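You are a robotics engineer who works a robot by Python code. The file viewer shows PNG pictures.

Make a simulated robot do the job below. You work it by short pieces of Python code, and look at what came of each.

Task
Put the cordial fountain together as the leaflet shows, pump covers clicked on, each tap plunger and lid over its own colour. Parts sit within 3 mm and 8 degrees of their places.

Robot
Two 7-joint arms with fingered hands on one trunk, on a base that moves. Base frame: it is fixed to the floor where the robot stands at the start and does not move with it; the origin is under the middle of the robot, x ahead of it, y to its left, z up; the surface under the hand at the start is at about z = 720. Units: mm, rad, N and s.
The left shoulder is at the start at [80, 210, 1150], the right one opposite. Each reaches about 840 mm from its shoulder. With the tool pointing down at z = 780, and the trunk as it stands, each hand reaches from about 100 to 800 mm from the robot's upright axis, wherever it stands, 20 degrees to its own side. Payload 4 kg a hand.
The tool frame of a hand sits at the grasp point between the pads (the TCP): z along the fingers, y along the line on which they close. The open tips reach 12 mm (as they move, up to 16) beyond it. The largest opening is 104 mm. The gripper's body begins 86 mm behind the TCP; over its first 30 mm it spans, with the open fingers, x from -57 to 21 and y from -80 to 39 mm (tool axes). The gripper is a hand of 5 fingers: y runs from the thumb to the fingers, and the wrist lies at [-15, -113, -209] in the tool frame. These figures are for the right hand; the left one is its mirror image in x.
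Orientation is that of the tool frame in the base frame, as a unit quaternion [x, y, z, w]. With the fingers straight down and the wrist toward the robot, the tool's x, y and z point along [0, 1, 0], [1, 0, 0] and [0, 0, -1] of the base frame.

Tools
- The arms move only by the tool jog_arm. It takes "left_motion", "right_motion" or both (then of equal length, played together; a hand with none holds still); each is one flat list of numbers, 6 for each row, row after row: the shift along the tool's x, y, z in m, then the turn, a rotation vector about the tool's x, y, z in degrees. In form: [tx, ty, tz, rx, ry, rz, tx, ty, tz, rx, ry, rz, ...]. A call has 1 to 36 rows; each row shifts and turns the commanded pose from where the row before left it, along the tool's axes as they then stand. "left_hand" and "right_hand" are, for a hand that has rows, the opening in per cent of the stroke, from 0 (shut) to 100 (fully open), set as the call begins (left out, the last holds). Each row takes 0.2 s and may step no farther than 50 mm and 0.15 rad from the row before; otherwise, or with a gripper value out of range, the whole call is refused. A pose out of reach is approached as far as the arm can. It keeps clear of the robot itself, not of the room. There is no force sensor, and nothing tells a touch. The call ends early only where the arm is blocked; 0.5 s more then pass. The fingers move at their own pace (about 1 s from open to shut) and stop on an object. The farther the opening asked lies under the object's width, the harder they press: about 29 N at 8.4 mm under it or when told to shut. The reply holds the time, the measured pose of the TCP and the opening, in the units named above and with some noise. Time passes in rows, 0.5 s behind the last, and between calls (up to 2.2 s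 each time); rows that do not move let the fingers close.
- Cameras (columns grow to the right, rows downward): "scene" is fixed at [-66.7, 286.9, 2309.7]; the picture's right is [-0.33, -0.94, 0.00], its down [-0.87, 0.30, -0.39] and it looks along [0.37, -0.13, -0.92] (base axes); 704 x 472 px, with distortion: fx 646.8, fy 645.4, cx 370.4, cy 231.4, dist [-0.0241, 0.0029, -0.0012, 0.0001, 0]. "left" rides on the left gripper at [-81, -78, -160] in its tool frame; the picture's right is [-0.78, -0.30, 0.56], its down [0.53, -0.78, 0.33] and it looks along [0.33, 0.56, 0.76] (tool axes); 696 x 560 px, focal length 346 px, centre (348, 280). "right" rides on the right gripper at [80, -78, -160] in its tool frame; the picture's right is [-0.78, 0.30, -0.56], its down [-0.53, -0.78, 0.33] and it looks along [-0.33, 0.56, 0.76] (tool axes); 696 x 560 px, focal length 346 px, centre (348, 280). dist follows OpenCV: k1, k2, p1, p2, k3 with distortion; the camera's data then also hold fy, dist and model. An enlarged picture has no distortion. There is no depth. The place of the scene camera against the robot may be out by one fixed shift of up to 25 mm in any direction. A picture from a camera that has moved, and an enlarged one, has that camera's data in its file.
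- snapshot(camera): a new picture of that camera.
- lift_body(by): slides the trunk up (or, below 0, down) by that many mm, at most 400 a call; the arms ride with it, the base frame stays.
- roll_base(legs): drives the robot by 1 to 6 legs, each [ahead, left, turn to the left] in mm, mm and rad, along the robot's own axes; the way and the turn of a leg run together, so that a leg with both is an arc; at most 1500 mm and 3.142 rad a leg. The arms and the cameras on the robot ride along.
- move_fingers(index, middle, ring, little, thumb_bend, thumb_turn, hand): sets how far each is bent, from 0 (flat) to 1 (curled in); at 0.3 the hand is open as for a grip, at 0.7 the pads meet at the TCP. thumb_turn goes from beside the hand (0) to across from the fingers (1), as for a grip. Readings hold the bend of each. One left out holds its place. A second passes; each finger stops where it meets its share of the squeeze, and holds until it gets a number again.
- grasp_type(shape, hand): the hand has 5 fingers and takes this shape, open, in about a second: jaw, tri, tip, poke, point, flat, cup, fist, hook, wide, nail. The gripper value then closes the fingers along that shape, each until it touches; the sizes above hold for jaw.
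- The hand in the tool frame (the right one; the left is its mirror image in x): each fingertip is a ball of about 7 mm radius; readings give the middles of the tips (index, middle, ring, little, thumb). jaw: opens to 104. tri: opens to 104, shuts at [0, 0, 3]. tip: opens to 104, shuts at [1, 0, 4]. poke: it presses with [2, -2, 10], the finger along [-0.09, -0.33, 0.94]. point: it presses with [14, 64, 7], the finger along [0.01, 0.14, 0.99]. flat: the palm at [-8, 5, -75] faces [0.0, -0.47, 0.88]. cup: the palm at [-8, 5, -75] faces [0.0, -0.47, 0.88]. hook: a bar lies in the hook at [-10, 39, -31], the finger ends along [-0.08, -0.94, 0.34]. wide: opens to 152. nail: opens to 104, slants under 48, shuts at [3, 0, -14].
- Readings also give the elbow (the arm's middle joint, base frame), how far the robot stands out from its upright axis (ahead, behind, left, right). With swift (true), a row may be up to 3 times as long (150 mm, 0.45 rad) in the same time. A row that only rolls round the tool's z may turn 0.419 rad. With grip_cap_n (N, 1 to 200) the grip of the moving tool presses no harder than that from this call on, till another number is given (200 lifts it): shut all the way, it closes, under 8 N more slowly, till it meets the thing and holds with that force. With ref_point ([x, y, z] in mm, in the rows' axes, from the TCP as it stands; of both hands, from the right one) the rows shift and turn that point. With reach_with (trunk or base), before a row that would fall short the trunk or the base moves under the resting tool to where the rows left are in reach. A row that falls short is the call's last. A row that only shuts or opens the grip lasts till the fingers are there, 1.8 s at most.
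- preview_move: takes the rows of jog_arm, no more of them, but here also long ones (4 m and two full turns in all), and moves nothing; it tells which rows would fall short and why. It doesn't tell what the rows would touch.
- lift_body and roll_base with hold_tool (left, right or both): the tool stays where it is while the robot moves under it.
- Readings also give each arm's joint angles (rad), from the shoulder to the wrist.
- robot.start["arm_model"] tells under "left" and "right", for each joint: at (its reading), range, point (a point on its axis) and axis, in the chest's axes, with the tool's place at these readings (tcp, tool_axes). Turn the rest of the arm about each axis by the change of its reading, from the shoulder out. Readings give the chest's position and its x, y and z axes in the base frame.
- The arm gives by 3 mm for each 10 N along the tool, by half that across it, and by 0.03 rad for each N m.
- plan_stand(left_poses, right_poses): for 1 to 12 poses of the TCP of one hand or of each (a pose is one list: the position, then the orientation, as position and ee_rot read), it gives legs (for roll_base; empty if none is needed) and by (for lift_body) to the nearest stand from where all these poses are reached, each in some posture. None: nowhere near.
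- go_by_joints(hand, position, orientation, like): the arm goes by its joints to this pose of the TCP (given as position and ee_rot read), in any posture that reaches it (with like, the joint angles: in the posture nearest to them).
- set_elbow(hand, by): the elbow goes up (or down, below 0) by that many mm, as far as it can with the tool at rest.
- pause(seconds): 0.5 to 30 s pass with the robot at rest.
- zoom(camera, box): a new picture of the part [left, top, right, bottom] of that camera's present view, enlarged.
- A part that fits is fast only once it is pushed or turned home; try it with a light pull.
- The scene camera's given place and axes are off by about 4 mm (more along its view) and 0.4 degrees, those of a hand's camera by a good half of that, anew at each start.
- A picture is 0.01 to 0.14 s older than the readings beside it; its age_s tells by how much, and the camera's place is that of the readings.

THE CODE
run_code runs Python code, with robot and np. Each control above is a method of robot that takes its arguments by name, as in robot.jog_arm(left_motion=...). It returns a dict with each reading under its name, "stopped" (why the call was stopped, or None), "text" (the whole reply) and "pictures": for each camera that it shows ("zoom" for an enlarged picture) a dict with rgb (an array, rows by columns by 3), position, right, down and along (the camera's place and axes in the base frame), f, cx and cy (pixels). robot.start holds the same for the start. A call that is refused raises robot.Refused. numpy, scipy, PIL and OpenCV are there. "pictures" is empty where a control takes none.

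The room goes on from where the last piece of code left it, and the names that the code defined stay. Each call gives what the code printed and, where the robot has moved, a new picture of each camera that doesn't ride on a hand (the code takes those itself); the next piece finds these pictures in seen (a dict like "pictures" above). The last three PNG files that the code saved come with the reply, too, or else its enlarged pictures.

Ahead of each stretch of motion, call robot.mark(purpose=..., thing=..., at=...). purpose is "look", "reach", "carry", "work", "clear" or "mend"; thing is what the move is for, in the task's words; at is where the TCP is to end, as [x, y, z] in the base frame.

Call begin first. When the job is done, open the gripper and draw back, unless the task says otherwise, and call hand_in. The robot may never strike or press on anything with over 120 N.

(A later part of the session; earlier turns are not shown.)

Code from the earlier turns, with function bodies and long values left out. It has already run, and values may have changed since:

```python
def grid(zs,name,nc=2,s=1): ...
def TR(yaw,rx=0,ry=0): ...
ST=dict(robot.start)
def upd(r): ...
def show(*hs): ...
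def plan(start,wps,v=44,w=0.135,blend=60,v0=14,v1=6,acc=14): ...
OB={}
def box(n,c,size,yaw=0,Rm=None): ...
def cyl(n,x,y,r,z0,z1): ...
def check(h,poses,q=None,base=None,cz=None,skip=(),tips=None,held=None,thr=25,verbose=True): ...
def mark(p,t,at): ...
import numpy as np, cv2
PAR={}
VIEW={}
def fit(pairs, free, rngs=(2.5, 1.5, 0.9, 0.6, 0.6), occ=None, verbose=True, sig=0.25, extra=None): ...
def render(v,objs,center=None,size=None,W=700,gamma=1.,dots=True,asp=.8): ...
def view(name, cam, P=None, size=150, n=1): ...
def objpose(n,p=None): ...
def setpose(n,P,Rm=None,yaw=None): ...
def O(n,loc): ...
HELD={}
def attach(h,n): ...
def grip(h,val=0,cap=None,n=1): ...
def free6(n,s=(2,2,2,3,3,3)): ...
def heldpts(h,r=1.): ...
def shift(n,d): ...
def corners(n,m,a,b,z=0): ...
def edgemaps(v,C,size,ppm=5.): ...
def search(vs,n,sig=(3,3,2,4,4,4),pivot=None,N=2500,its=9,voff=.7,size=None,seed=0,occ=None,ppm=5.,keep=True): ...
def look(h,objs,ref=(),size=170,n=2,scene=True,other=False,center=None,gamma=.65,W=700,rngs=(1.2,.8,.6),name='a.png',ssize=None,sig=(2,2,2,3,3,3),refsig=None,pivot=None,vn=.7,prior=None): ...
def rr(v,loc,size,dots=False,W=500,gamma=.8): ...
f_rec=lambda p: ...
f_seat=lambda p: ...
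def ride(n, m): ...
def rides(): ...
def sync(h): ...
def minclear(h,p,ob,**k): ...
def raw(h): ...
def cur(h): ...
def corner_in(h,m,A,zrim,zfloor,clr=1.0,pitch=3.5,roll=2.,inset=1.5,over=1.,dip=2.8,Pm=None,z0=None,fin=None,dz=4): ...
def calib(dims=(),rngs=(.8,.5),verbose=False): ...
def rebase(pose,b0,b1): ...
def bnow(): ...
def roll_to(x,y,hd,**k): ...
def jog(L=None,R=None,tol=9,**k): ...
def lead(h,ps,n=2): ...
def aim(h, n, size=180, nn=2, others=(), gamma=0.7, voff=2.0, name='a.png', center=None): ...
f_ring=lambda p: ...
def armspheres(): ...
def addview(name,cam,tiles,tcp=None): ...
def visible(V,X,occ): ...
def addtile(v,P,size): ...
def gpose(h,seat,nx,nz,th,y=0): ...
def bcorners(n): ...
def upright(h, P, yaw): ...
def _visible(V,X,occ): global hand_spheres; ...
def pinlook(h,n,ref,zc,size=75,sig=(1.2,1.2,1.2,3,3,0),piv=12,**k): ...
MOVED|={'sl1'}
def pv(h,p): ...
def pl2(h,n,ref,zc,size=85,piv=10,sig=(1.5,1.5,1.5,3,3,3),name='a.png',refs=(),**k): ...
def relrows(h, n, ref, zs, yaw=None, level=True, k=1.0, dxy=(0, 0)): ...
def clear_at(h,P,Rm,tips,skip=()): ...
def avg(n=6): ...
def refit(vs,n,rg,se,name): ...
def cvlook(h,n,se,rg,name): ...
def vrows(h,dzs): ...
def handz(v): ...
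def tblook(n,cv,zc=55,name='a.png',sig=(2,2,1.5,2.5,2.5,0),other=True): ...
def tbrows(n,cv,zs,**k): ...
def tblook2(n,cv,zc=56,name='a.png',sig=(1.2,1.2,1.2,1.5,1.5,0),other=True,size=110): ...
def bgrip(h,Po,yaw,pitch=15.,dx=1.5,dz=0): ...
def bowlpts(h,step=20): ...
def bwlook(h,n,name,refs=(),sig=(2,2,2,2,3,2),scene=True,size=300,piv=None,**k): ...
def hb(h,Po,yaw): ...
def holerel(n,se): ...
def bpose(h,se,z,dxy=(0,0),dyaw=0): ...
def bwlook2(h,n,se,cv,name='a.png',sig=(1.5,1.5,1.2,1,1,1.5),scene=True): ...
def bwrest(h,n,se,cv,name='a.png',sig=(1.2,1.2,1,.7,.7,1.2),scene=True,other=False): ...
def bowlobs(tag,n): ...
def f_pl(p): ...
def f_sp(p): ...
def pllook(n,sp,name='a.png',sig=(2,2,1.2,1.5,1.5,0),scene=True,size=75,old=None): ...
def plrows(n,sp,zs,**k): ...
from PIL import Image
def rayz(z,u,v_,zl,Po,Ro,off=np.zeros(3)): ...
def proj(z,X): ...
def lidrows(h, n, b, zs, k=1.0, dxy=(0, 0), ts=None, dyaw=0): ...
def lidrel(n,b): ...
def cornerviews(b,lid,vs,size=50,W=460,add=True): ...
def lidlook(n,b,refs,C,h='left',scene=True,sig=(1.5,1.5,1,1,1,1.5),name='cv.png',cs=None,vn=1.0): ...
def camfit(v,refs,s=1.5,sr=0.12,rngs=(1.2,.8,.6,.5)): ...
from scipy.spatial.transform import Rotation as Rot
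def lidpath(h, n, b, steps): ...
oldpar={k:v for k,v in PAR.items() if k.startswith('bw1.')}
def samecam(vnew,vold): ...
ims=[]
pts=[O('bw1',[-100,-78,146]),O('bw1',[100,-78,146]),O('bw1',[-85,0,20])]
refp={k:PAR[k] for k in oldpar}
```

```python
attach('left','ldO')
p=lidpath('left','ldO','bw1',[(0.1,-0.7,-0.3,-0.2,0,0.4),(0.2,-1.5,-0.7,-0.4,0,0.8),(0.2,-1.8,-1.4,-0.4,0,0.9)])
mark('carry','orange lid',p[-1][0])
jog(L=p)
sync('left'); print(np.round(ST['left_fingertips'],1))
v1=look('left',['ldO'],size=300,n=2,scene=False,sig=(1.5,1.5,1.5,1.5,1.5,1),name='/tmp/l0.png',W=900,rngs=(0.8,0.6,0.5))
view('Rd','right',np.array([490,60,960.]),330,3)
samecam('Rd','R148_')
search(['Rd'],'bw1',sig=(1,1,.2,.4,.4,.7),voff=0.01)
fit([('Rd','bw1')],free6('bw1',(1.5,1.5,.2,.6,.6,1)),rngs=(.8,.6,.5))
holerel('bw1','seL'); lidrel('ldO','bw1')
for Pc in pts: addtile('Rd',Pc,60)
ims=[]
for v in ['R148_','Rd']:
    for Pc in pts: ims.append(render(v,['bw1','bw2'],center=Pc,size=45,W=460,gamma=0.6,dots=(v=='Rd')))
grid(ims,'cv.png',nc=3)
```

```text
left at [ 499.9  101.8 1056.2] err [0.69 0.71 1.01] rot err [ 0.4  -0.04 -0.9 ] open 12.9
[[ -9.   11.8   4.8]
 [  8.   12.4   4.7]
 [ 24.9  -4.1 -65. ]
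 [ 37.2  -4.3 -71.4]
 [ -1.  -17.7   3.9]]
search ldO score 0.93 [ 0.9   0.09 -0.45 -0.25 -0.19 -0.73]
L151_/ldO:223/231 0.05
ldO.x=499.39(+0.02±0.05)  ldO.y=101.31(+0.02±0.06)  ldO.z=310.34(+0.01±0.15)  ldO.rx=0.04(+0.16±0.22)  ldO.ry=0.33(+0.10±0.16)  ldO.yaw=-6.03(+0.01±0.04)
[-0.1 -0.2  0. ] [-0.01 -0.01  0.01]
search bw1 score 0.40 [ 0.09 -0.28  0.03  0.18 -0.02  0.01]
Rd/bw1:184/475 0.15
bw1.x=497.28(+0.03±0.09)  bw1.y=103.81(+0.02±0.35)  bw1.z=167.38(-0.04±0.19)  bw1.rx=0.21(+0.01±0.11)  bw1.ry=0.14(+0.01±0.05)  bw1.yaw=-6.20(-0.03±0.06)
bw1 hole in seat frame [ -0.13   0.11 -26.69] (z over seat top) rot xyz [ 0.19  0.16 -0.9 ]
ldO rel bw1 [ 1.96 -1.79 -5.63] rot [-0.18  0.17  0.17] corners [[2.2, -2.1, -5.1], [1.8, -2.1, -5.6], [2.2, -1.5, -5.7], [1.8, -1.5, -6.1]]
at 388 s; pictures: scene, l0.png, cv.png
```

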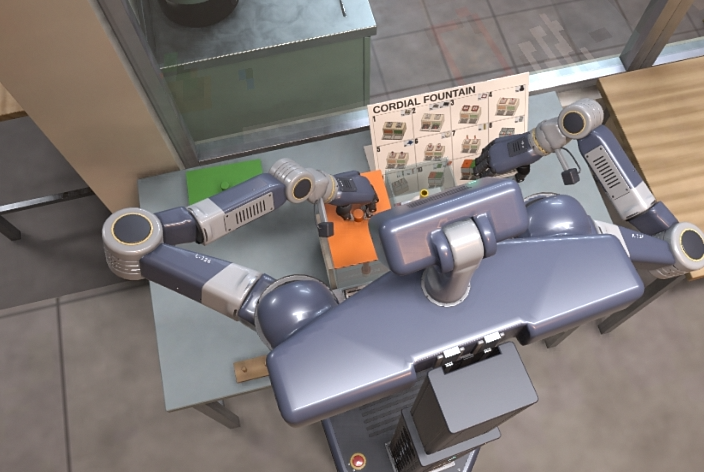

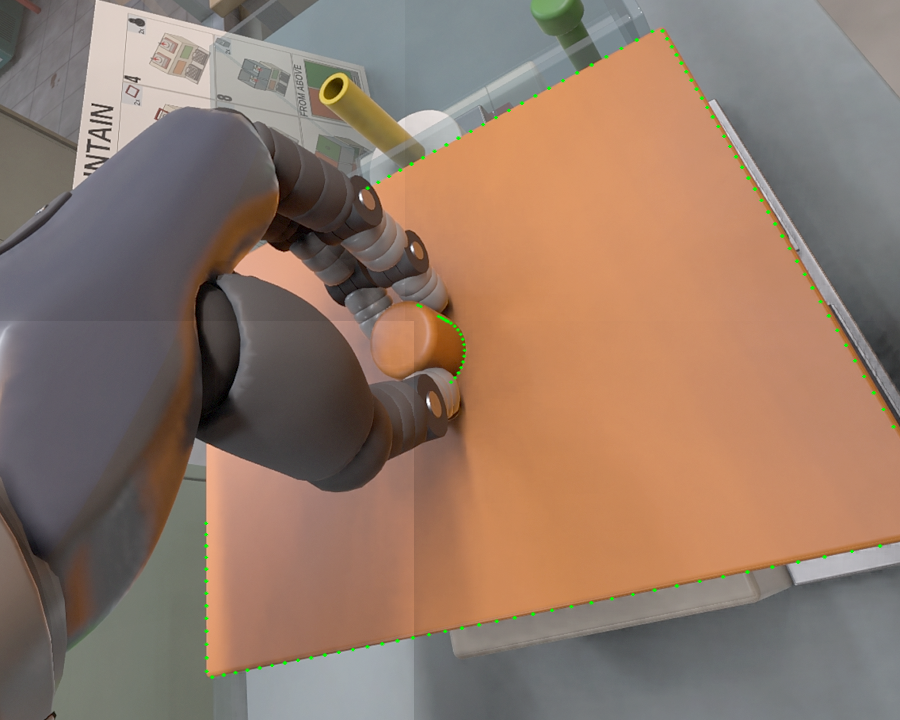

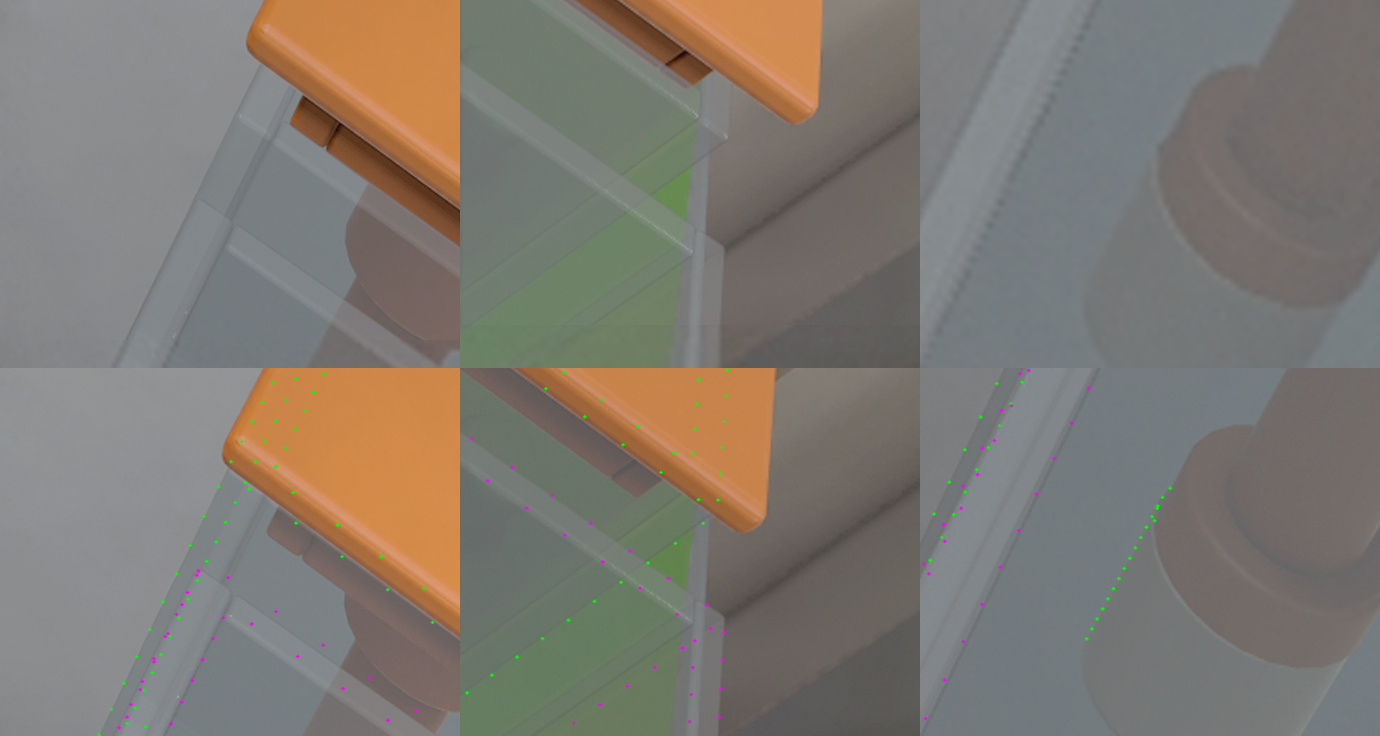

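```python
setpose('ldO',O('bw1',[0,0,148.6-6.3]),objpose('bw1')[1])
HELD.pop('left',None)
print(OB['lidG'], OB['bLl'])
lG=O('ldG',[0,0,0]); print(lG, objpose('ldG')[1])
P,R=cur('left')
for yg in (2,8,15):
    Rg=TR(yg,-2,0)
    Pg=lG+np.array([0,0,25.5])
    top=Pg+np.array([0,0,140])
    p=plan((P,R),[(P+np.array([0,2,45]),R,30),(np.array([660,290,1075.]),TR(-45,-2,0),120),(top,Rg)],v=44,v0=8,v1=6,acc=12)
    print(yg); check('left',p,thr=40); pv('left',p)
```

```text
('b', array([834., 375., 737.]), array([ 73., 103.,  16.]), array([[ 0.99,  0.14,  0.  ],
       [-0.14,  0.99, -0.  ],
       [-0.  ,  0.  ,  1.  ]])) ('b', array([504.22, 173.61, 960.59]), array([102.2,   1.9,  74.3]), array([[ 1.  ,  0.09,  0.  ],
       [-0.09,  1.  ,  0.  ],
       [-0.  , -0.  ,  1.  ]]))
[835.   372.97 719.04] [[ 0.14 -0.99  0.  ]
 [ 0.99  0.14  0.  ]
 [ 0.    0.    1.  ]]
2
left 17 rows; ik err 0.1 q_end [ 0.48  1.41 -2.37  0.76  1.63 -0.28  0.61] elbow [ 487.  438. 1280.] near {'hand/tubeL': (34.9, 0, 30)}
8
left 18 rows; ik err 0.1 q_end [ 0.45  1.43 -2.42  0.78  1.44 -0.31  0.94] elbow [ 493.  429. 1286.] near {'hand/tubeL': (34.8, 0, 30)}
15
left 19 rows; ik err 0.1 q_end [ 0.45  1.4  -2.34  0.79  1.23 -0.43  1.17] elbow [ 492.  430. 1278.] near {'hand/tubeL': (34.8, 0, 30)}
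at 388 s; pictures: scene
```

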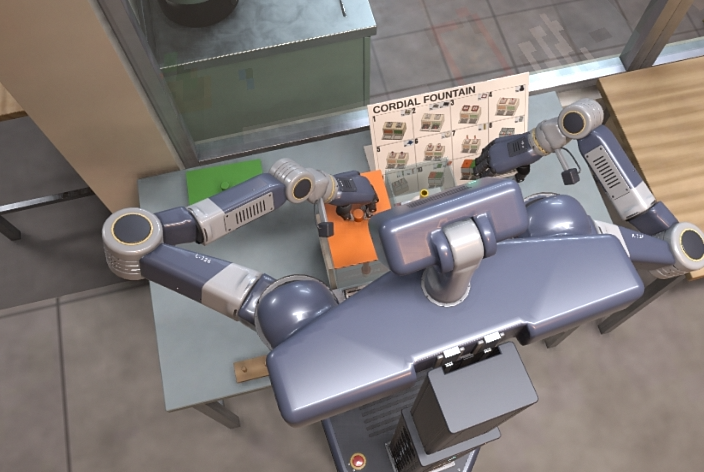

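```python
c=O('bw1',[0,0,150.8]); box('lidOon',c,[208,149,4.4],yaw=-6.1); cyl('knobO',c[0],c[1],11.7,1039,1060)
Rg=TR(2,-2,0); Pg=lG+np.array([0,0,25.5])-Rg[:,1]*(-1.0); top=Pg+np.array([0,0,140])
p=plan((P,R),[(P+np.array([0,1,48]),R,28),(np.array([660,290,1075.]),TR(-45,-2,0),120),(top,Rg)],v=44,v0=8,v1=6,acc=12)
for q in p[:7]: print(np.round(q[0],1))
check('left',p[2:],thr=40)
mark('clear','orange lid',P+np.array([0,1,48]))
grip('left',39)
```

```text
[ 499.9  102.  1063.9]
[ 500.   102.5 1083.2]
[ 512.8  117.8 1101.6]
[ 540.1  149.8 1096.9]
[ 567.5  181.8 1091.9]
[ 594.9  213.6 1086.4]
[ 622.7  242.6 1077. ]
left 15 rows; ik err 0.1 q_end [ 0.48  1.41 -2.37  0.76  1.65 -0.28  0.59] elbow [ 488.  438. 1279.] near {'hand/knobO': (30.1, 0, 23)}
left open 40.7 tips [[-8.9, 26.6, 4.3], [8.1, 26.4, 3.5], [24.4, -7.3, -55.9], [36.1, -8.9, -62.4], [-0.1, -29.2, 2.2]] at [ 499.9  101.8 1056.4]
at 390 s; pictures: scene
```

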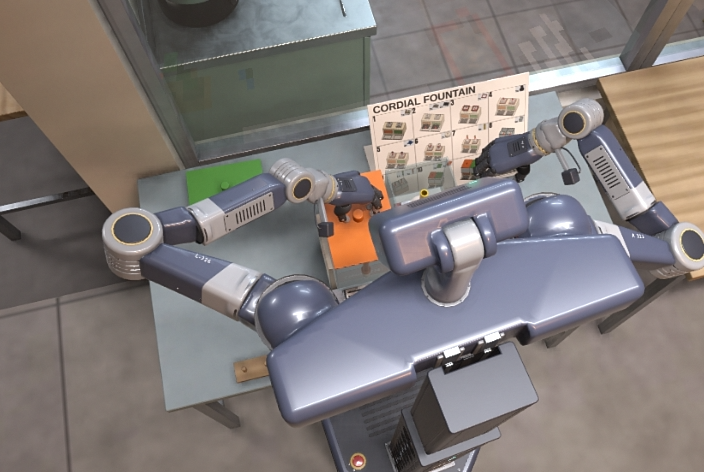

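```python
v1=look('left',['ldO'],size=300,n=2,scene=False,sig=(1.5,1.5,1.5,1,1,1),name='/tmp/l1.png',W=500,rngs=(0.8,0.6,0.5))
view('Re','right',np.array([490,60,960.]),330,3)
samecam('Re','R148_')
search(['Re'],'bw1',sig=(1,1,.2,.4,.4,.7),voff=0.01)
fit([('Re','bw1')],free6('bw1',(1.5,1.5,.2,.6,.6,1)),rngs=(.8,.6,.5))
holerel('bw1','seL'); lidrel('ldO','bw1')
for Pc in pts: addtile('Re',Pc,60)
ims=[]
for v in ['Rd','Re']:
    for Pc in pts: ims.append(render(v,[],center=Pc,size=45,W=460,gamma=0.6))
grid(ims,'cv.png',nc=3)
```

```text
search ldO score 0.92 [ 0.93 -1.74  0.28 -0.16 -0.1   0.14]
L152_/ldO:246/246 0.08
ldO.x=498.54(-0.03±0.05)  ldO.y=101.54(-0.02±0.05)  ldO.z=309.92(-0.04±0.13)  ldO.rx=-0.02(-0.07±0.17)  ldO.ry=0.02(-0.03±0.12)  ldO.yaw=-6.06(+0.01±0.04)
[ 0.1 -0.2  0. ] [-0.  0.  0.]
search bw1 score 0.43 [ 0.12  0.67  0.02  0.29 -0.09  0.06]
Re/bw1:195/474 0.14
bw1.x=497.43(+0.02±0.09)  bw1.y=104.31(-0.17±0.32)  bw1.z=167.35(-0.05±0.18)  bw1.rx=0.47(-0.02±0.10)  bw1.ry=0.08(+0.02±0.05)  bw1.yaw=-6.21(-0.07±0.06)
bw1 hole in seat frame [ -0.03   0.62 -26.7 ] (z over seat top) rot xyz [ 0.46  0.13 -0.91]
ldO rel bw1 [ 1.08 -1.48 -6.01] rot [-0.49 -0.11  0.15] corners [[1.3, -1.7, -5.6], [0.9, -1.7, -6.8], [1.3, -1.2, -5.2], [0.9, -1.2, -6.4]]
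at 390 s; pictures: l1.png, cv.png
```

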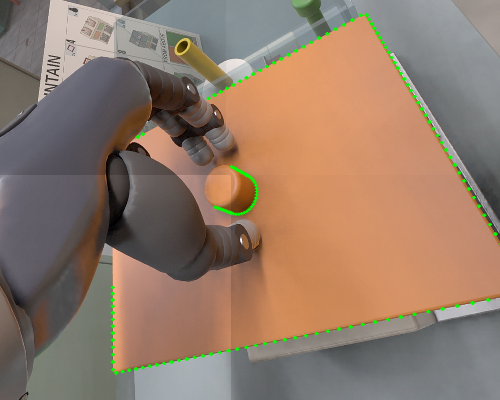

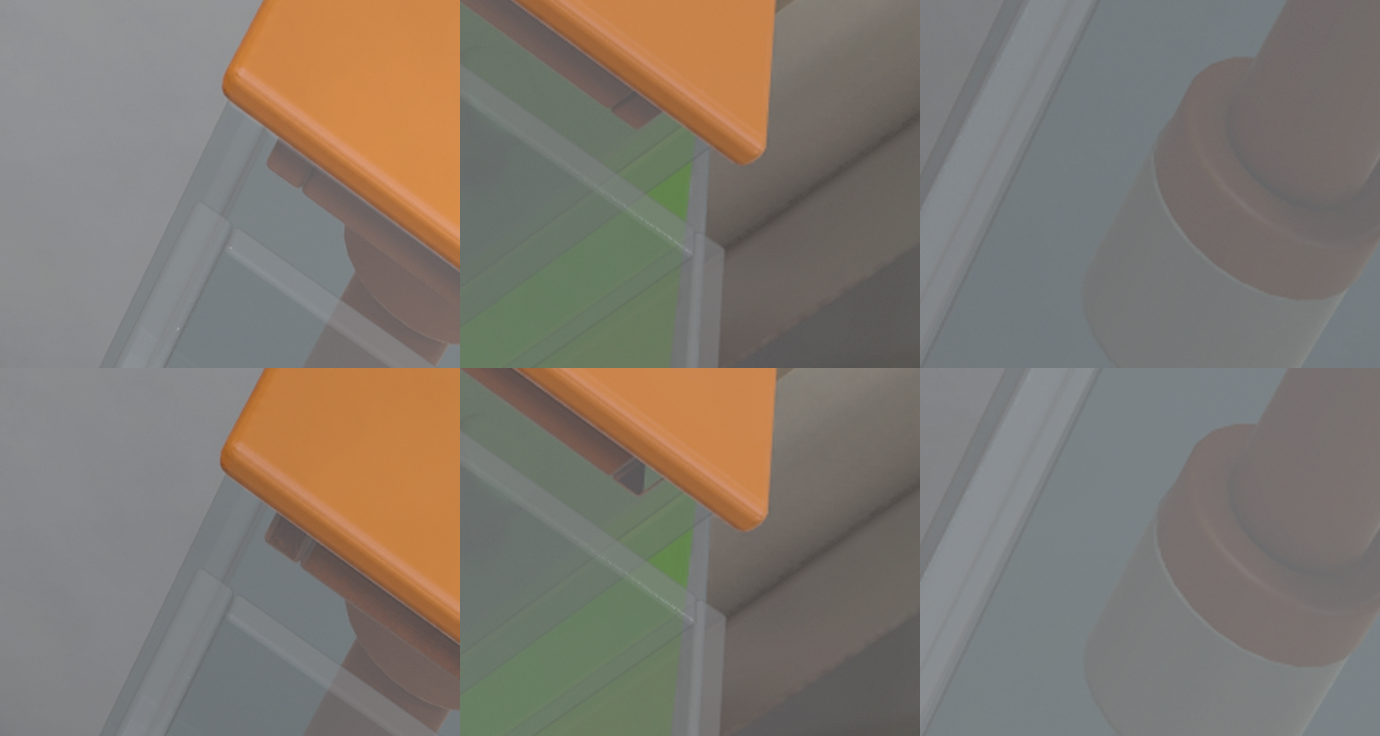

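```python
P,R=cur('left')
p=plan((P,R),[(P+np.array([0,1,48]),R,28),(np.array([660,290,1075.]),TR(-45,-2,0),120),(top,Rg)],v=44,v0=8,v1=6,acc=12)
mark('reach','green lid',Pg)
jog(L=p,tol=12)
upd(robot.lift_body(by=-80,hold_tool='right'))
show()
off,v=aim('left','ldG',size=300,nn=2)
print(off)
```

```text
left at [834.6 373.  884.6] err [-1.4  -0.01  0.02] rot err [ 0.13  0.22 -0.21] open 40.7
left [834.7 374.4 805.3] ypr [ 1.92 -1.92  0.05] open 40.7 tri elbow [468.9, 458.2, 1173.3] q [0.546, 1.33, -2.135, 0.77, 1.377, -0.377, 0.604]
right [ 457.5 -202.7 1090.5] ypr [74.94 -0.23  0.03] open 45.6 jaw elbow [186.8, -422.0, 1173.0] q [1.665, 1.386, -1.178, 2.021, 2.098, -1.6, -0.857]
t 396.4 base [152.5, 77.4, 0.006] chest z 1236.0
search ldG score 0.91 [1.46 0.55 1.01 0.   0.   0.  ]
L153_/ldG:256/265 0.07
L153_.0=-1.56(-0.10±0.32)  L153_.1=-0.55(+0.00±0.29)  L153_.2=-1.09(-0.07±0.24)  L153_.3=0.01(+0.01±0.06)  L153_.4=-0.02(-0.02±0.08)  L153_.5=-0.03(-0.03±0.03)
[-1.56 -0.55 -1.09]
at 396 s; pictures: scene, a.png
```

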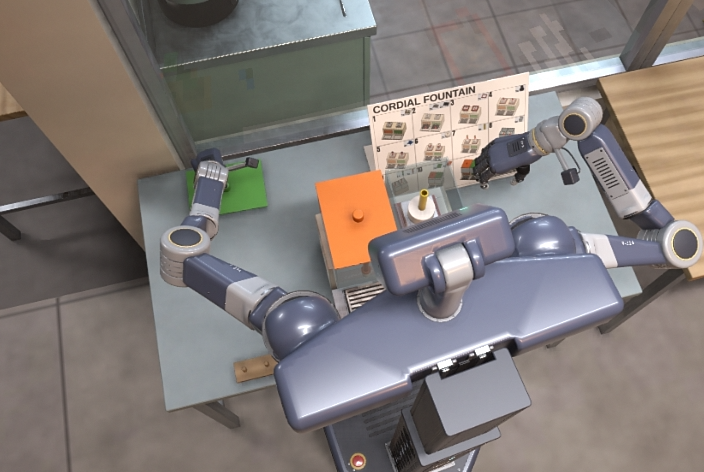

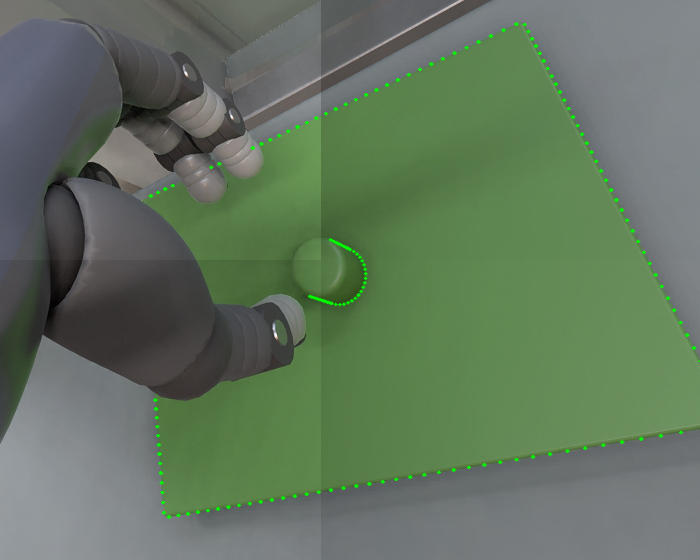

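```python
P,R=cur('left')
Pg=lG+np.array([0,0,25.5])-Rg[:,1]*1.3+Rg[:,0]*0.3-off
p=plan((P,R),[(Pg,Rg)],v=30,v0=10,v1=5)
check('left',p,skip=('lidG',)); pv('left',p)
mark('reach','green lid',Pg)
jog(L=p,tol=9)
off2,v=aim('left','ldG',size=240,nn=2)
P,R=cur('left')
print('knob in tool', np.round(R.T@(lG+np.array([0,0,21.])-(P+off2)),1), off2)
```

```text
left 5 rows; ik err 0.1 q_end [ 0.46  1.16 -2.06  0.52  1.51 -0.31  0.37] elbow [ 472.  428. 1123.] near {'hand/table': (16.0, 4, 51)}
left at [835.3 373.6 745.9] err [ 0.05 -0.17  0.32] rot err [ 0.04  0.08 -0.08] open 40.7
search ldG score 0.76 [1.32 1.04 1.91 0.   0.   0.  ]
L154_/ldG:207/213 0.08
L154_.0=-1.30(+0.02±0.27)  L154_.1=-1.11(-0.07±0.25)  L154_.2=-1.84(+0.07±0.25)  L154_.3=-0.01(-0.01±0.07)  L154_.4=-0.01(-0.01±0.08)  L154_.5=0.04(+0.04±0.04)
knob in tool [0.4 0.9 4.1] [-1.3  -1.11 -1.84]
at 398 s; pictures: scene, a.png
```

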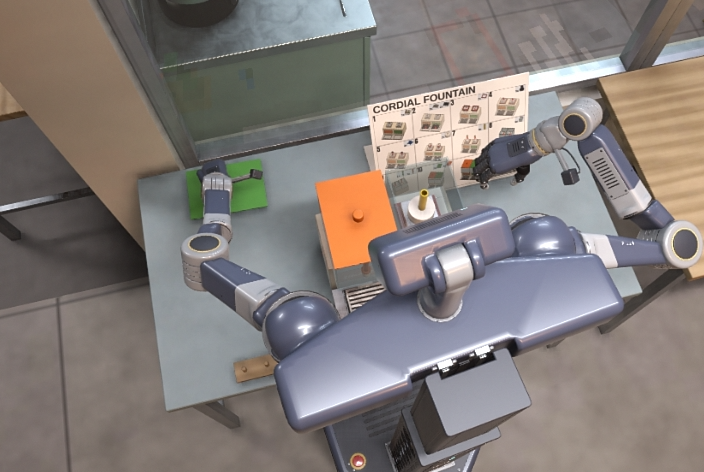

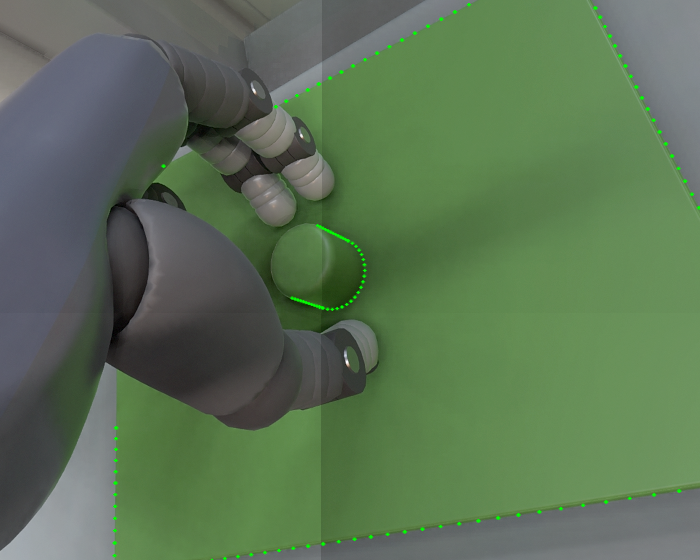

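```python
grip('left',0,cap=14)
MOVED.add('ldG') if isinstance(MOVED,set) else MOVED.append('ldG')
OB.pop('lidG',None)
tp=np.array(ST['left_fingertips'])
ok=(11<ST['left_opening']<18) and abs(tp[0,1]-tp[1,1])<3.5 and abs(tp[4,0])<3.5
print(ok)
attach('left','ldG')
if ok:
    mark('carry','green lid',[483,-55,1055])
    upd(robot.lift_body(by=100,hold_tool='right'))
    sync('left'); show(); print(np.round(ST['left_fingertips'],1))
    print('pred',objpose('ldG')[0])
r=look('left',['ldG'],size=280,n=2,scene=False,sig=(3,3,2,3,3,6))
```

```text
left open 15.1 tips [[-9.0, 13.3, 4.0], [9.3, 15.8, 3.9], [24.8, -6.8, -57.0], [35.3, -8.5, -63.4], [0.5, -16.7, 2.4]] at [835.1 373.5 745.7]
True
left [835.9 373.8 844.2] ypr [ 2.07 -2.04 -0.01] open 13.0 tri elbow [471.9, 429.1, 1223.3] q [0.459, 1.162, -2.07, 0.534, 1.478, -0.305, 0.408]
right [ 457.8 -201.  1088.8] ypr [74.94 -0.34  0.05] open 45.6 jaw elbow [161.7, -398.9, 1211.9] q [1.759, 1.169, -1.473, 2.04, 1.813, -1.503, -1.026]
t 401.5 base [152.5, 77.4, 0.006] chest z 1333.4
[[ -9.   13.3   4. ]
 [  9.3  15.8   3.9]
 [ 24.3  -4.9 -65.6]
 [ 36.9  -4.8 -70.8]
 [ -0.1 -16.4   2.5]]
pred [835.8  373.27 817.54]
search ldG score 0.91 [ 0.65  0.98  0.01 -1.14 -0.33  1.92]
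L155_/ldG:225/230 0.12
ldG.x=836.39(-0.06±0.06)  ldG.y=374.23(-0.02±0.07)  ldG.z=98.70(+0.18±0.16)  ldG.rx=-1.31(-0.17±0.16)  ldG.ry=-0.09(+0.26±0.24)  ldG.yaw=83.97(+0.00±0.04)
at 401 s; pictures: scene, a.png
```

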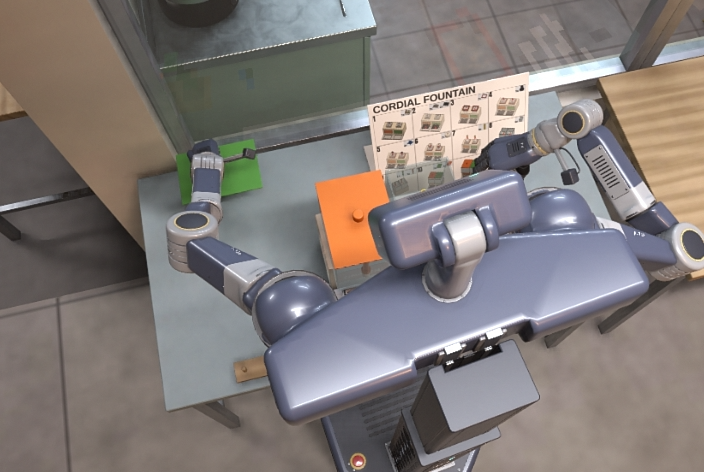

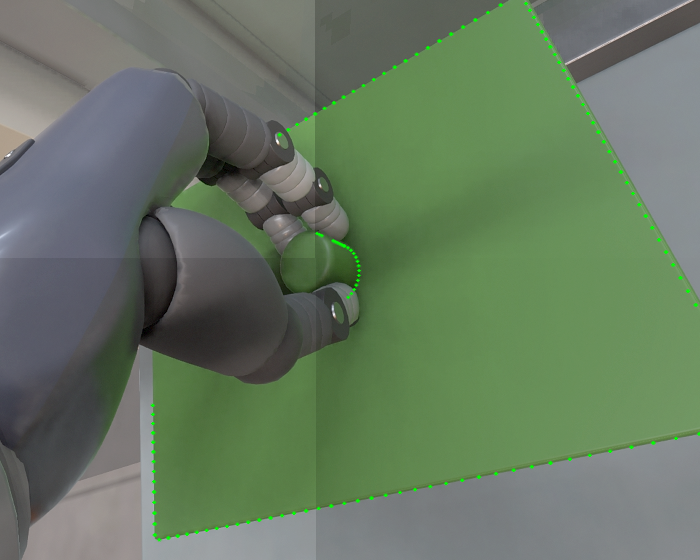

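```python
attach('left','ldG')
P,R=cur('left')
PRr,RRr=cur('right'); print('right tips',np.round(PRr+np.array(ST['right_fingertips'])@RRr.T,0).tolist())
cR2=O('bw2',[0,0,148.6]); yb2=PAR['bw2.yaw']; print(cR2,yb2)
Ph,Rh=hb('left',cR2+np.array([0,0,15]),yb2)
print(Ph,np.round(Rh,3))
def mid(t): return Rot.from_rotvec(Rot.from_matrix(Rh@R.T).as_rotvec()*t).as_matrix()@R
wps=[(np.array([795,365,990.]),mid(0.08),90),(np.array([715,300,1098.]),mid(0.38),100),(np.array([545,95,1116.]),mid(0.92),80),(np.array([Ph[0]+4,Ph[1]+20,1108.]),Rh,32),(Ph,Rh)]
p=plan((P,R),wps,v=38,w=0.11,v0=8,v1=5,acc=9)
for q in p: print(np.round(q[0],1), round(np.degrees(np.arctan2(q[1][1,1],q[1][0,1])),1))
check('left',p,held=heldpts('left'),thr=50)
pv('left',p)
```

```text
right tips [[460.0, -170.0, 1085.0], [476.0, -175.0, 1086.0], [492.0, -177.0, 1089.0], [508.0, -180.0, 1101.0], [450.0, -232.0, 1086.0]]
[ 482.78  -54.94 1035.09] -5.880536548627856
[ 481.74  -54.49 1076.54] [[ 1.    0.04  0.02]
 [ 0.04 -1.   -0.03]
 [ 0.02  0.04 -1.  ]]
[833.8 373.3 851.7] 1.7
[829.3 372.4 867.7] 0.9
[822.5 370.9 892.1] -0.3
[813.1 368.8 925. ] -2.0
[801.3 364.2 959.8] -4.6
[786.6 355.9 992.9] -8.6
[ 769.3  343.8 1023.4] -13.9
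[ 750.8  329.  1049.4] -20.0
[ 732.   312.3 1070.4] -26.2
[ 712.4  293.  1086.2] -32.3
[ 692.   271.2 1096.9] -38.5
[ 670.9  246.8 1102.5] -44.7
[ 649.4  220.9 1104.9] -50.8
[ 627.8  194.8 1107.2] -57.0
[ 606.2  168.8 1109.5] -63.2
[ 584.6  142.7 1111.8] -69.3
[ 562.5  113.5 1113.5] -75.2
[ 542.5   82.2 1113.9] -79.7
[ 524.7   49.6 1113. ] -83.0
[ 508.9   16.1 1111.1] -85.0
[ 495.9  -12.3 1109.4] -86.6
[ 486.7  -34.1 1103.5] -87.6
[ 483.5  -45.8 1090.3] -87.8
[ 482.3  -51.9 1080.6] -87.8
[ 481.7  -54.5 1076.5] -87.8
left 25 rows; ik err 0.1 q_end [ 0.13  1.74 -1.9   1.8   1.54 -0.54  0.17] elbow [ 520.  345. 1390.] near {'held/lidOon': (22.3, 24, 74), 'held/knobO': (34.3, 19, 60), 'held/bRf': (24.1, 24, 100), 'held/bRb': (25.2, 24, 24), 'held/bRl': (24.2, 24, 117), 'held/bRr': (24.1, 24, 100), 'held/bLf': (26.4, 24, 50), 'held/bLb': (27.9, 24, 74), 'held/bLr': (26.4, 24, 50), 'held/tubeR': (39.7, 24, 195), 'hand/tubeR': (46.8, 24, 30)}
at 401 s; pictures: scene
```

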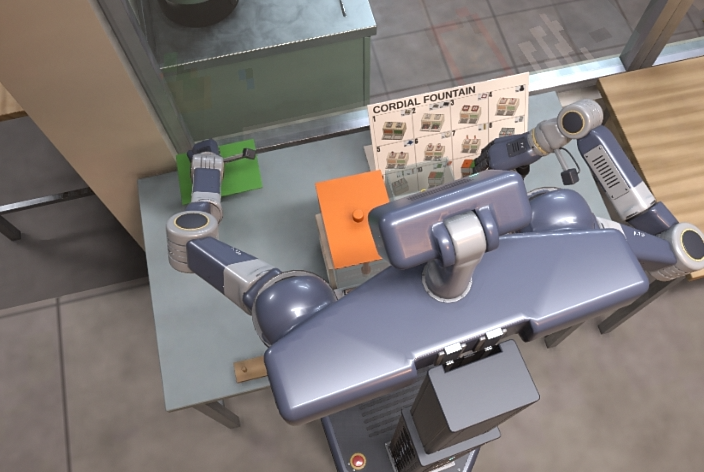

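```python
mark('carry','green lid',Ph)
jog(L=p,tol=12)
sync('left'); show(); print(np.round(ST['left_fingertips'],1))
r=look('left',['ldG'],size=300,n=2,scene=False,sig=(4,4,3,4,4,10),name='l0.png',W=600)
attach('left','ldG'); lidrel('ldG','bw2')
a=robot.snapshot(camera='left')['pictures']['left']['rgb']; b=robot.snapshot(camera='right')['pictures']['right']['rgb']
Image.fromarray(np.hstack([a,b])).save('b.png')
```

```text
left at [ 482.2  -54.4 1078.6] err [0.46 0.09 2.06] rot err [ 0.02 -0.04  0.1 ] open 13.3
left [ 482.2  -54.4 1078.6] ypr [-87.8   -1.98   1.31] open 13.3 tri elbow [521.7, 347.7, 1385.5] q [0.133, 1.723, -1.888, 1.798, 1.513, -0.559, 0.173]
right [ 456.9 -202.3 1090.2] ypr [74.94 -0.34  0.05] open 45.6 jaw elbow [165.0, -399.5, 1215.1] q [1.759, 1.169, -1.473, 2.037, 1.813, -1.503, -1.03]
t 407.4 base [152.5, 77.4, 0.006] chest z 1335.6
[[ -7.9  12.1   4.1]
 [  9.3  15.8   3.9]
 [ 25.2  -3.1 -65.3]
 [ 36.9  -4.8 -70.8]
 [  0.3 -15.7   3. ]]
search ldG score 0.94 [ 0.36 -1.85 -1.81 -0.39  0.99 -0.34]
L156_/ldG:233/236 0.06
ldG.x=483.57(-0.03±0.06)  ldG.y=-56.67(+0.02±0.06)  ldG.z=331.36(+0.06±0.14)  ldG.rx=-0.25(+0.13±0.20)  ldG.ry=1.05(+0.07±0.13)  ldG.yaw=-6.19(-0.00±0.04)
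ldG rel bw2 [ 0.89 -1.64 15.31] rot [-0.35  0.73 -0.31] corners [[0.5, -1.1, 17.0], [1.3, -1.1, 16.1], [0.5, -2.2, 14.5], [1.2, -2.2, 13.7]]
at 407 s; pictures: scene, l0.png, b.png
```

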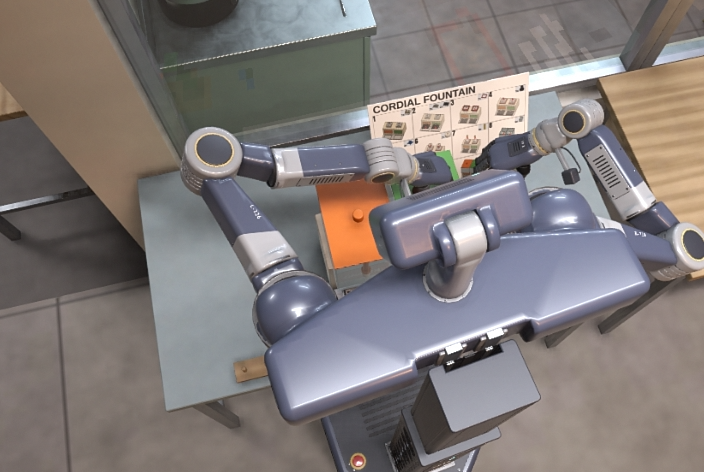

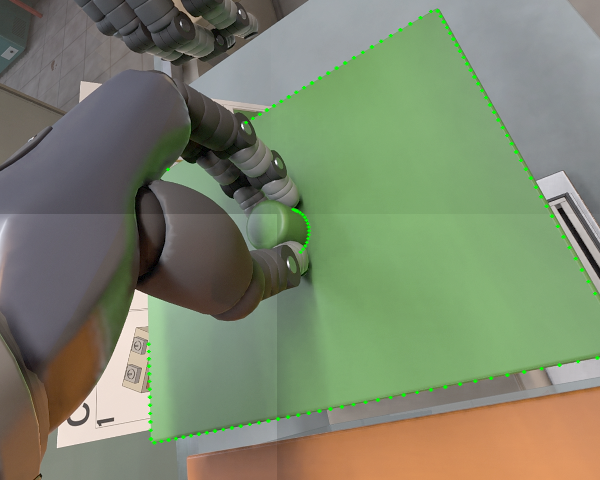

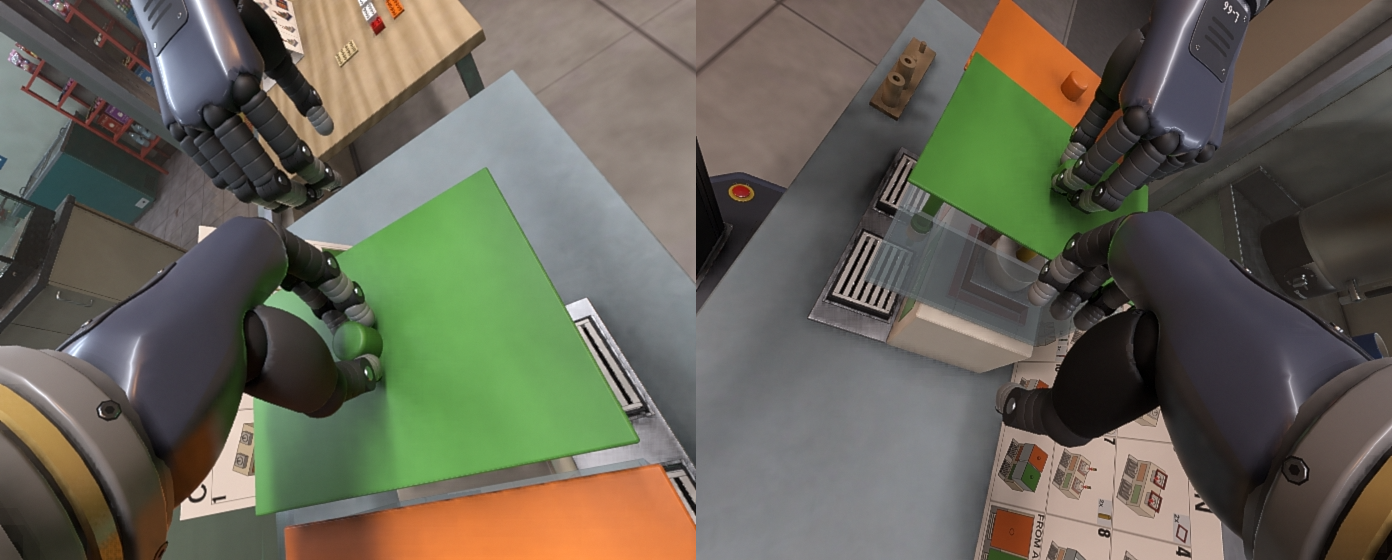

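```python
keepG={k:v for k,v in PAR.items() if k.startswith('ldG.')}
keep2={k:v for k,v in PAR.items() if k.startswith('bw2.')}
view('Rf','right',np.array([470,-20,1000.]),420,3)
view('Lf','left',np.array([470,-10,1040.]),340,3)
samecam('Rf','R148_')
# seated orange lid as the right camera saw it against bowl 2
search(['Re'],'ldO',sig=(1,1,.5,.1,.1,.2),voff=0.01)
fit([('Re','ldO')],free6('ldO',(1.5,1.5,.5,.2,.2,.3)),rngs=(.8,.6,.5))
fit([('Rb','bw2'),('Re','bw2')],free6('bw2',(1,1,.3,.3,.3,.6)),rngs=(.8,.6,.5))
search(['Rf','Rf'],'bw2',sig=(0,)*6,voff=1.0,N=800,its=6)
search(['Lf','Lf'],'ldO',sig=(0,)*6,voff=1.5,N=800,its=6)
grid([render('Rf',['bw2','ldG','ldO'],center=np.array([470,-40,1010.]),size=330,W=700,gamma=0.6),render('Lf',['bw2','ldG','ldO'],center=np.array([470,0,1040.]),size=330,W=700,gamma=0.6)],'cv.png',nc=2)
print({k:round(PAR.get(k,0),2) for k in PAR if k.startswith(('Rf.','Lf.'))})
```

```text
[-0.8 -0.3  1. ] [0.01 0.   0.04]
search ldO score 0.61 [-0.54  0.02 -0.26  0.18  0.14 -0.05]
Re/ldO:192/202 0.07
ldO.x=497.99(-0.01±0.15)  ldO.y=101.60(+0.03±0.33)  ldO.z=309.82(+0.15±0.21)  ldO.rx=0.26(+0.11±0.06)  ldO.ry=0.22(+0.06±0.08)  ldO.yaw=-6.05(+0.06±0.09)
Rb/bw2:429/516 0.17  Re/bw2:327/375 0.18
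bw2.x=482.18(+0.15±0.05)  bw2.y=-55.41(-0.50±0.09)  bw2.z=167.45(+0.00±0.10)  bw2.rx=0.07(+0.05±0.03)  bw2.ry=0.22(-0.07±0.03)  bw2.yaw=-5.58(+0.30±0.03)
search bw2 score 0.43 [ 0.    0.    0.    0.    0.    0.    0.31 -0.55  0.05  0.32 -0.57  0.  ]
search ldO score 0.27 [0.   0.   0.   0.   0.   0.   0.31 1.19 1.31 0.29 1.07 0.95]
{'Rf.0': np.float64(0.03), 'Rf.1': np.float64(-0.04), 'Rf.2': np.float64(0.03), 'Rf.3': 0.07, 'Rf.4': 0.21, 'Rf.5': -0.08, 'Lf.0': 0.6, 'Lf.1': 2.26, 'Lf.2': 2.26}
at 407 s; pictures: cv.png
```

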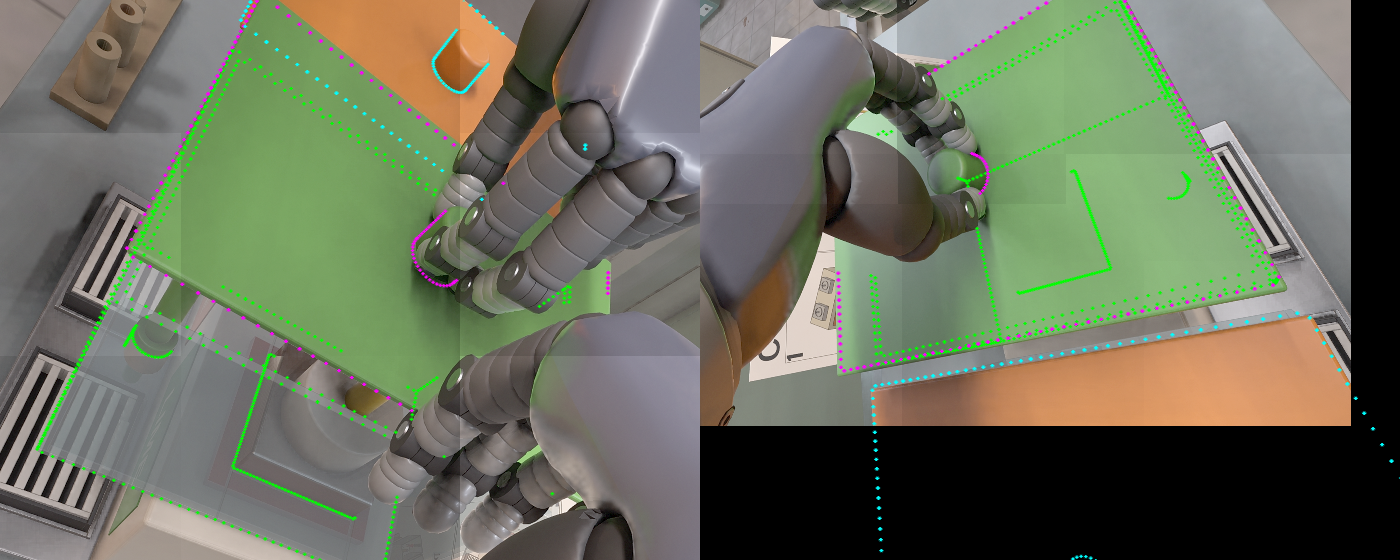

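```python
def gfit(Lv,Rv,init=True):
    camfit(Lv,['ldO'],s=1.0,sr=0.05,rngs=(1.0,.7,.5))
    camfit(Rv,['bw2','ldO'],s=0.7,sr=0.05,rngs=(1.0,.7,.5))
    search([Lv],'ldG',sig=(1.5,1.5,1.5,.6,.6,.6),voff=0.01)
    fit([(Lv,'ldG')],free6('ldG',(2,2,2,1,1,1)),rngs=(.8,.6,.5)); print('left only:'); lidrel('ldG','bw2')
    kp={k:v for k,v in PAR.items() if k.startswith('ldG.')}
    search([Rv],'ldG',sig=(1,1,1,.4,.4,.4),voff=0.01)
    fit([(Rv,'ldG')],free6('ldG',(2,2,2,1,1,1)),rngs=(.8,.6,.5)); print('right only:'); lidrel('ldG','bw2')
    fr=free6('ldG',(2,2,2,1,1,1))
    for v in (Lv,Rv): fr.update({f'{v}.{i}':s for i,s in enumerate([.7]*3+[.08]*3)})
    fit([(Lv,'ldG'),(Lv,'ldO'),(Rv,'ldG'),(Rv,'bw2'),(Rv,'ldO')],fr,rngs=(1.3,.9,.6,.5)); print('joint:'); return lidrel('ldG','bw2')
gfit('Lf','Rf')
ims=cornerviews('bw2','ldG',[('Rf',[(-1,-1),(-1,1)]),('Lf',[(-1,1),(1,1)])],size=70,W=600)
grid(ims,'cv.png',nc=2)
```

```text
Lf/ldO:30/98 0.20
Lf.0=0.45(-0.15±0.22)  Lf.1=2.54(+0.28±0.26)  Lf.2=1.43(-0.84±0.33)  Lf.3=0.00(+0.00±0.05)  Lf.4=0.01(+0.01±0.05)  Lf.5=0.00(+0.00±0.05)
Rf/bw2:222/452 0.16  Rf/ldO:111/170 0.11
Rf.0=-0.06(-0.09±0.21)  Rf.1=0.69(+0.73±0.13)  Rf.2=-0.30(-0.33±0.21)  Rf.3=0.06(-0.01±0.02)  Rf.4=0.23(+0.03±0.03)  Rf.5=-0.05(+0.03±0.02)
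search ldG score 0.94 [ 0.41  2.55  1.46  0.1   0.1  -0.01]
Lf/ldG:236/239 0.06
ldG.x=484.00(+0.02±0.06)  ldG.y=-54.14(-0.02±0.06)  ldG.z=332.73(-0.09±0.15)  ldG.rx=-0.31(-0.16±0.22)  ldG.ry=1.03(-0.12±0.14)  ldG.yaw=-6.19(+0.01±0.04)
left only:
ldG rel bw2 [ 1.05  1.57 16.68] rot [-0.46  0.77 -0.61] corners [[0.3, 2.6, 18.5], [1.8, 2.6, 17.4], [0.3, 0.5, 15.9], [1.8, 0.5, 14.8]]
search ldG score 0.91 [-0.35 -0.68 -0.43  0.24  0.19 -0.15]
Rf/ldG:185/188 0.06
ldG.x=483.66(+0.01±0.08)  ldG.y=-54.86(-0.04±0.37)  ldG.z=332.36(+0.06±0.31)  ldG.rx=-0.08(-0.01±0.11)  ldG.ry=1.21(-0.01±0.10)  ldG.yaw=-6.35(-0.01±0.07)
right only:
ldG rel bw2 [ 0.79  0.82 16.31] rot [-0.25  0.97 -0.77] corners [[-0.1, 2.1, 18.3], [1.7, 2.1, 17.7], [-0.1, -0.5, 15.0], [1.7, -0.5, 14.4]]
Lf/ldG:235/238 0.10  Lf/ldO:34/100 0.26  Rf/ldG:182/186 0.08  Rf/bw2:222/451 0.16  Rf/ldO:110/169 0.10
ldG.x=483.76(+0.09±0.08)  ldG.y=-54.58(+0.28±0.16)  ldG.z=332.24(-0.13±0.17)  ldG.rx=-0.02(+0.06±0.07)  ldG.ry=1.11(-0.10±0.07)  ldG.yaw=-6.33(+0.02±0.05)  Lf.0=0.46(+0.01±0.23)  Lf.1=2.62(+0.08±0.24)  Lf.2=1.18(-0.25±0.26)  Lf.3=0.01(+0.01±0.07)  Lf.4=0.03(+0.02±0.06)  Lf.5=-0.07(-0.07±0.05)  Rf.0=0.11(+0.17±0.23)  Rf.1=0.68(-0.01±0.13)  Rf.2=-0.22(+0.08±0.22)  Rf.3=0.06(-0.01±0.03)  Rf.4=0.25(+0.02±0.03)  Rf.5=-0.04(+0.02±0.03)
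joint:
ldG rel bw2 [ 0.85  1.1  16.19] rot [-0.18  0.88 -0.75] corners [[-0.0, 2.4, 17.9], [1.8, 2.4, 17.5], [-0.1, -0.2, 14.9], [1.7, -0.2, 14.5]]
at 407 s; pictures: cv.png
```

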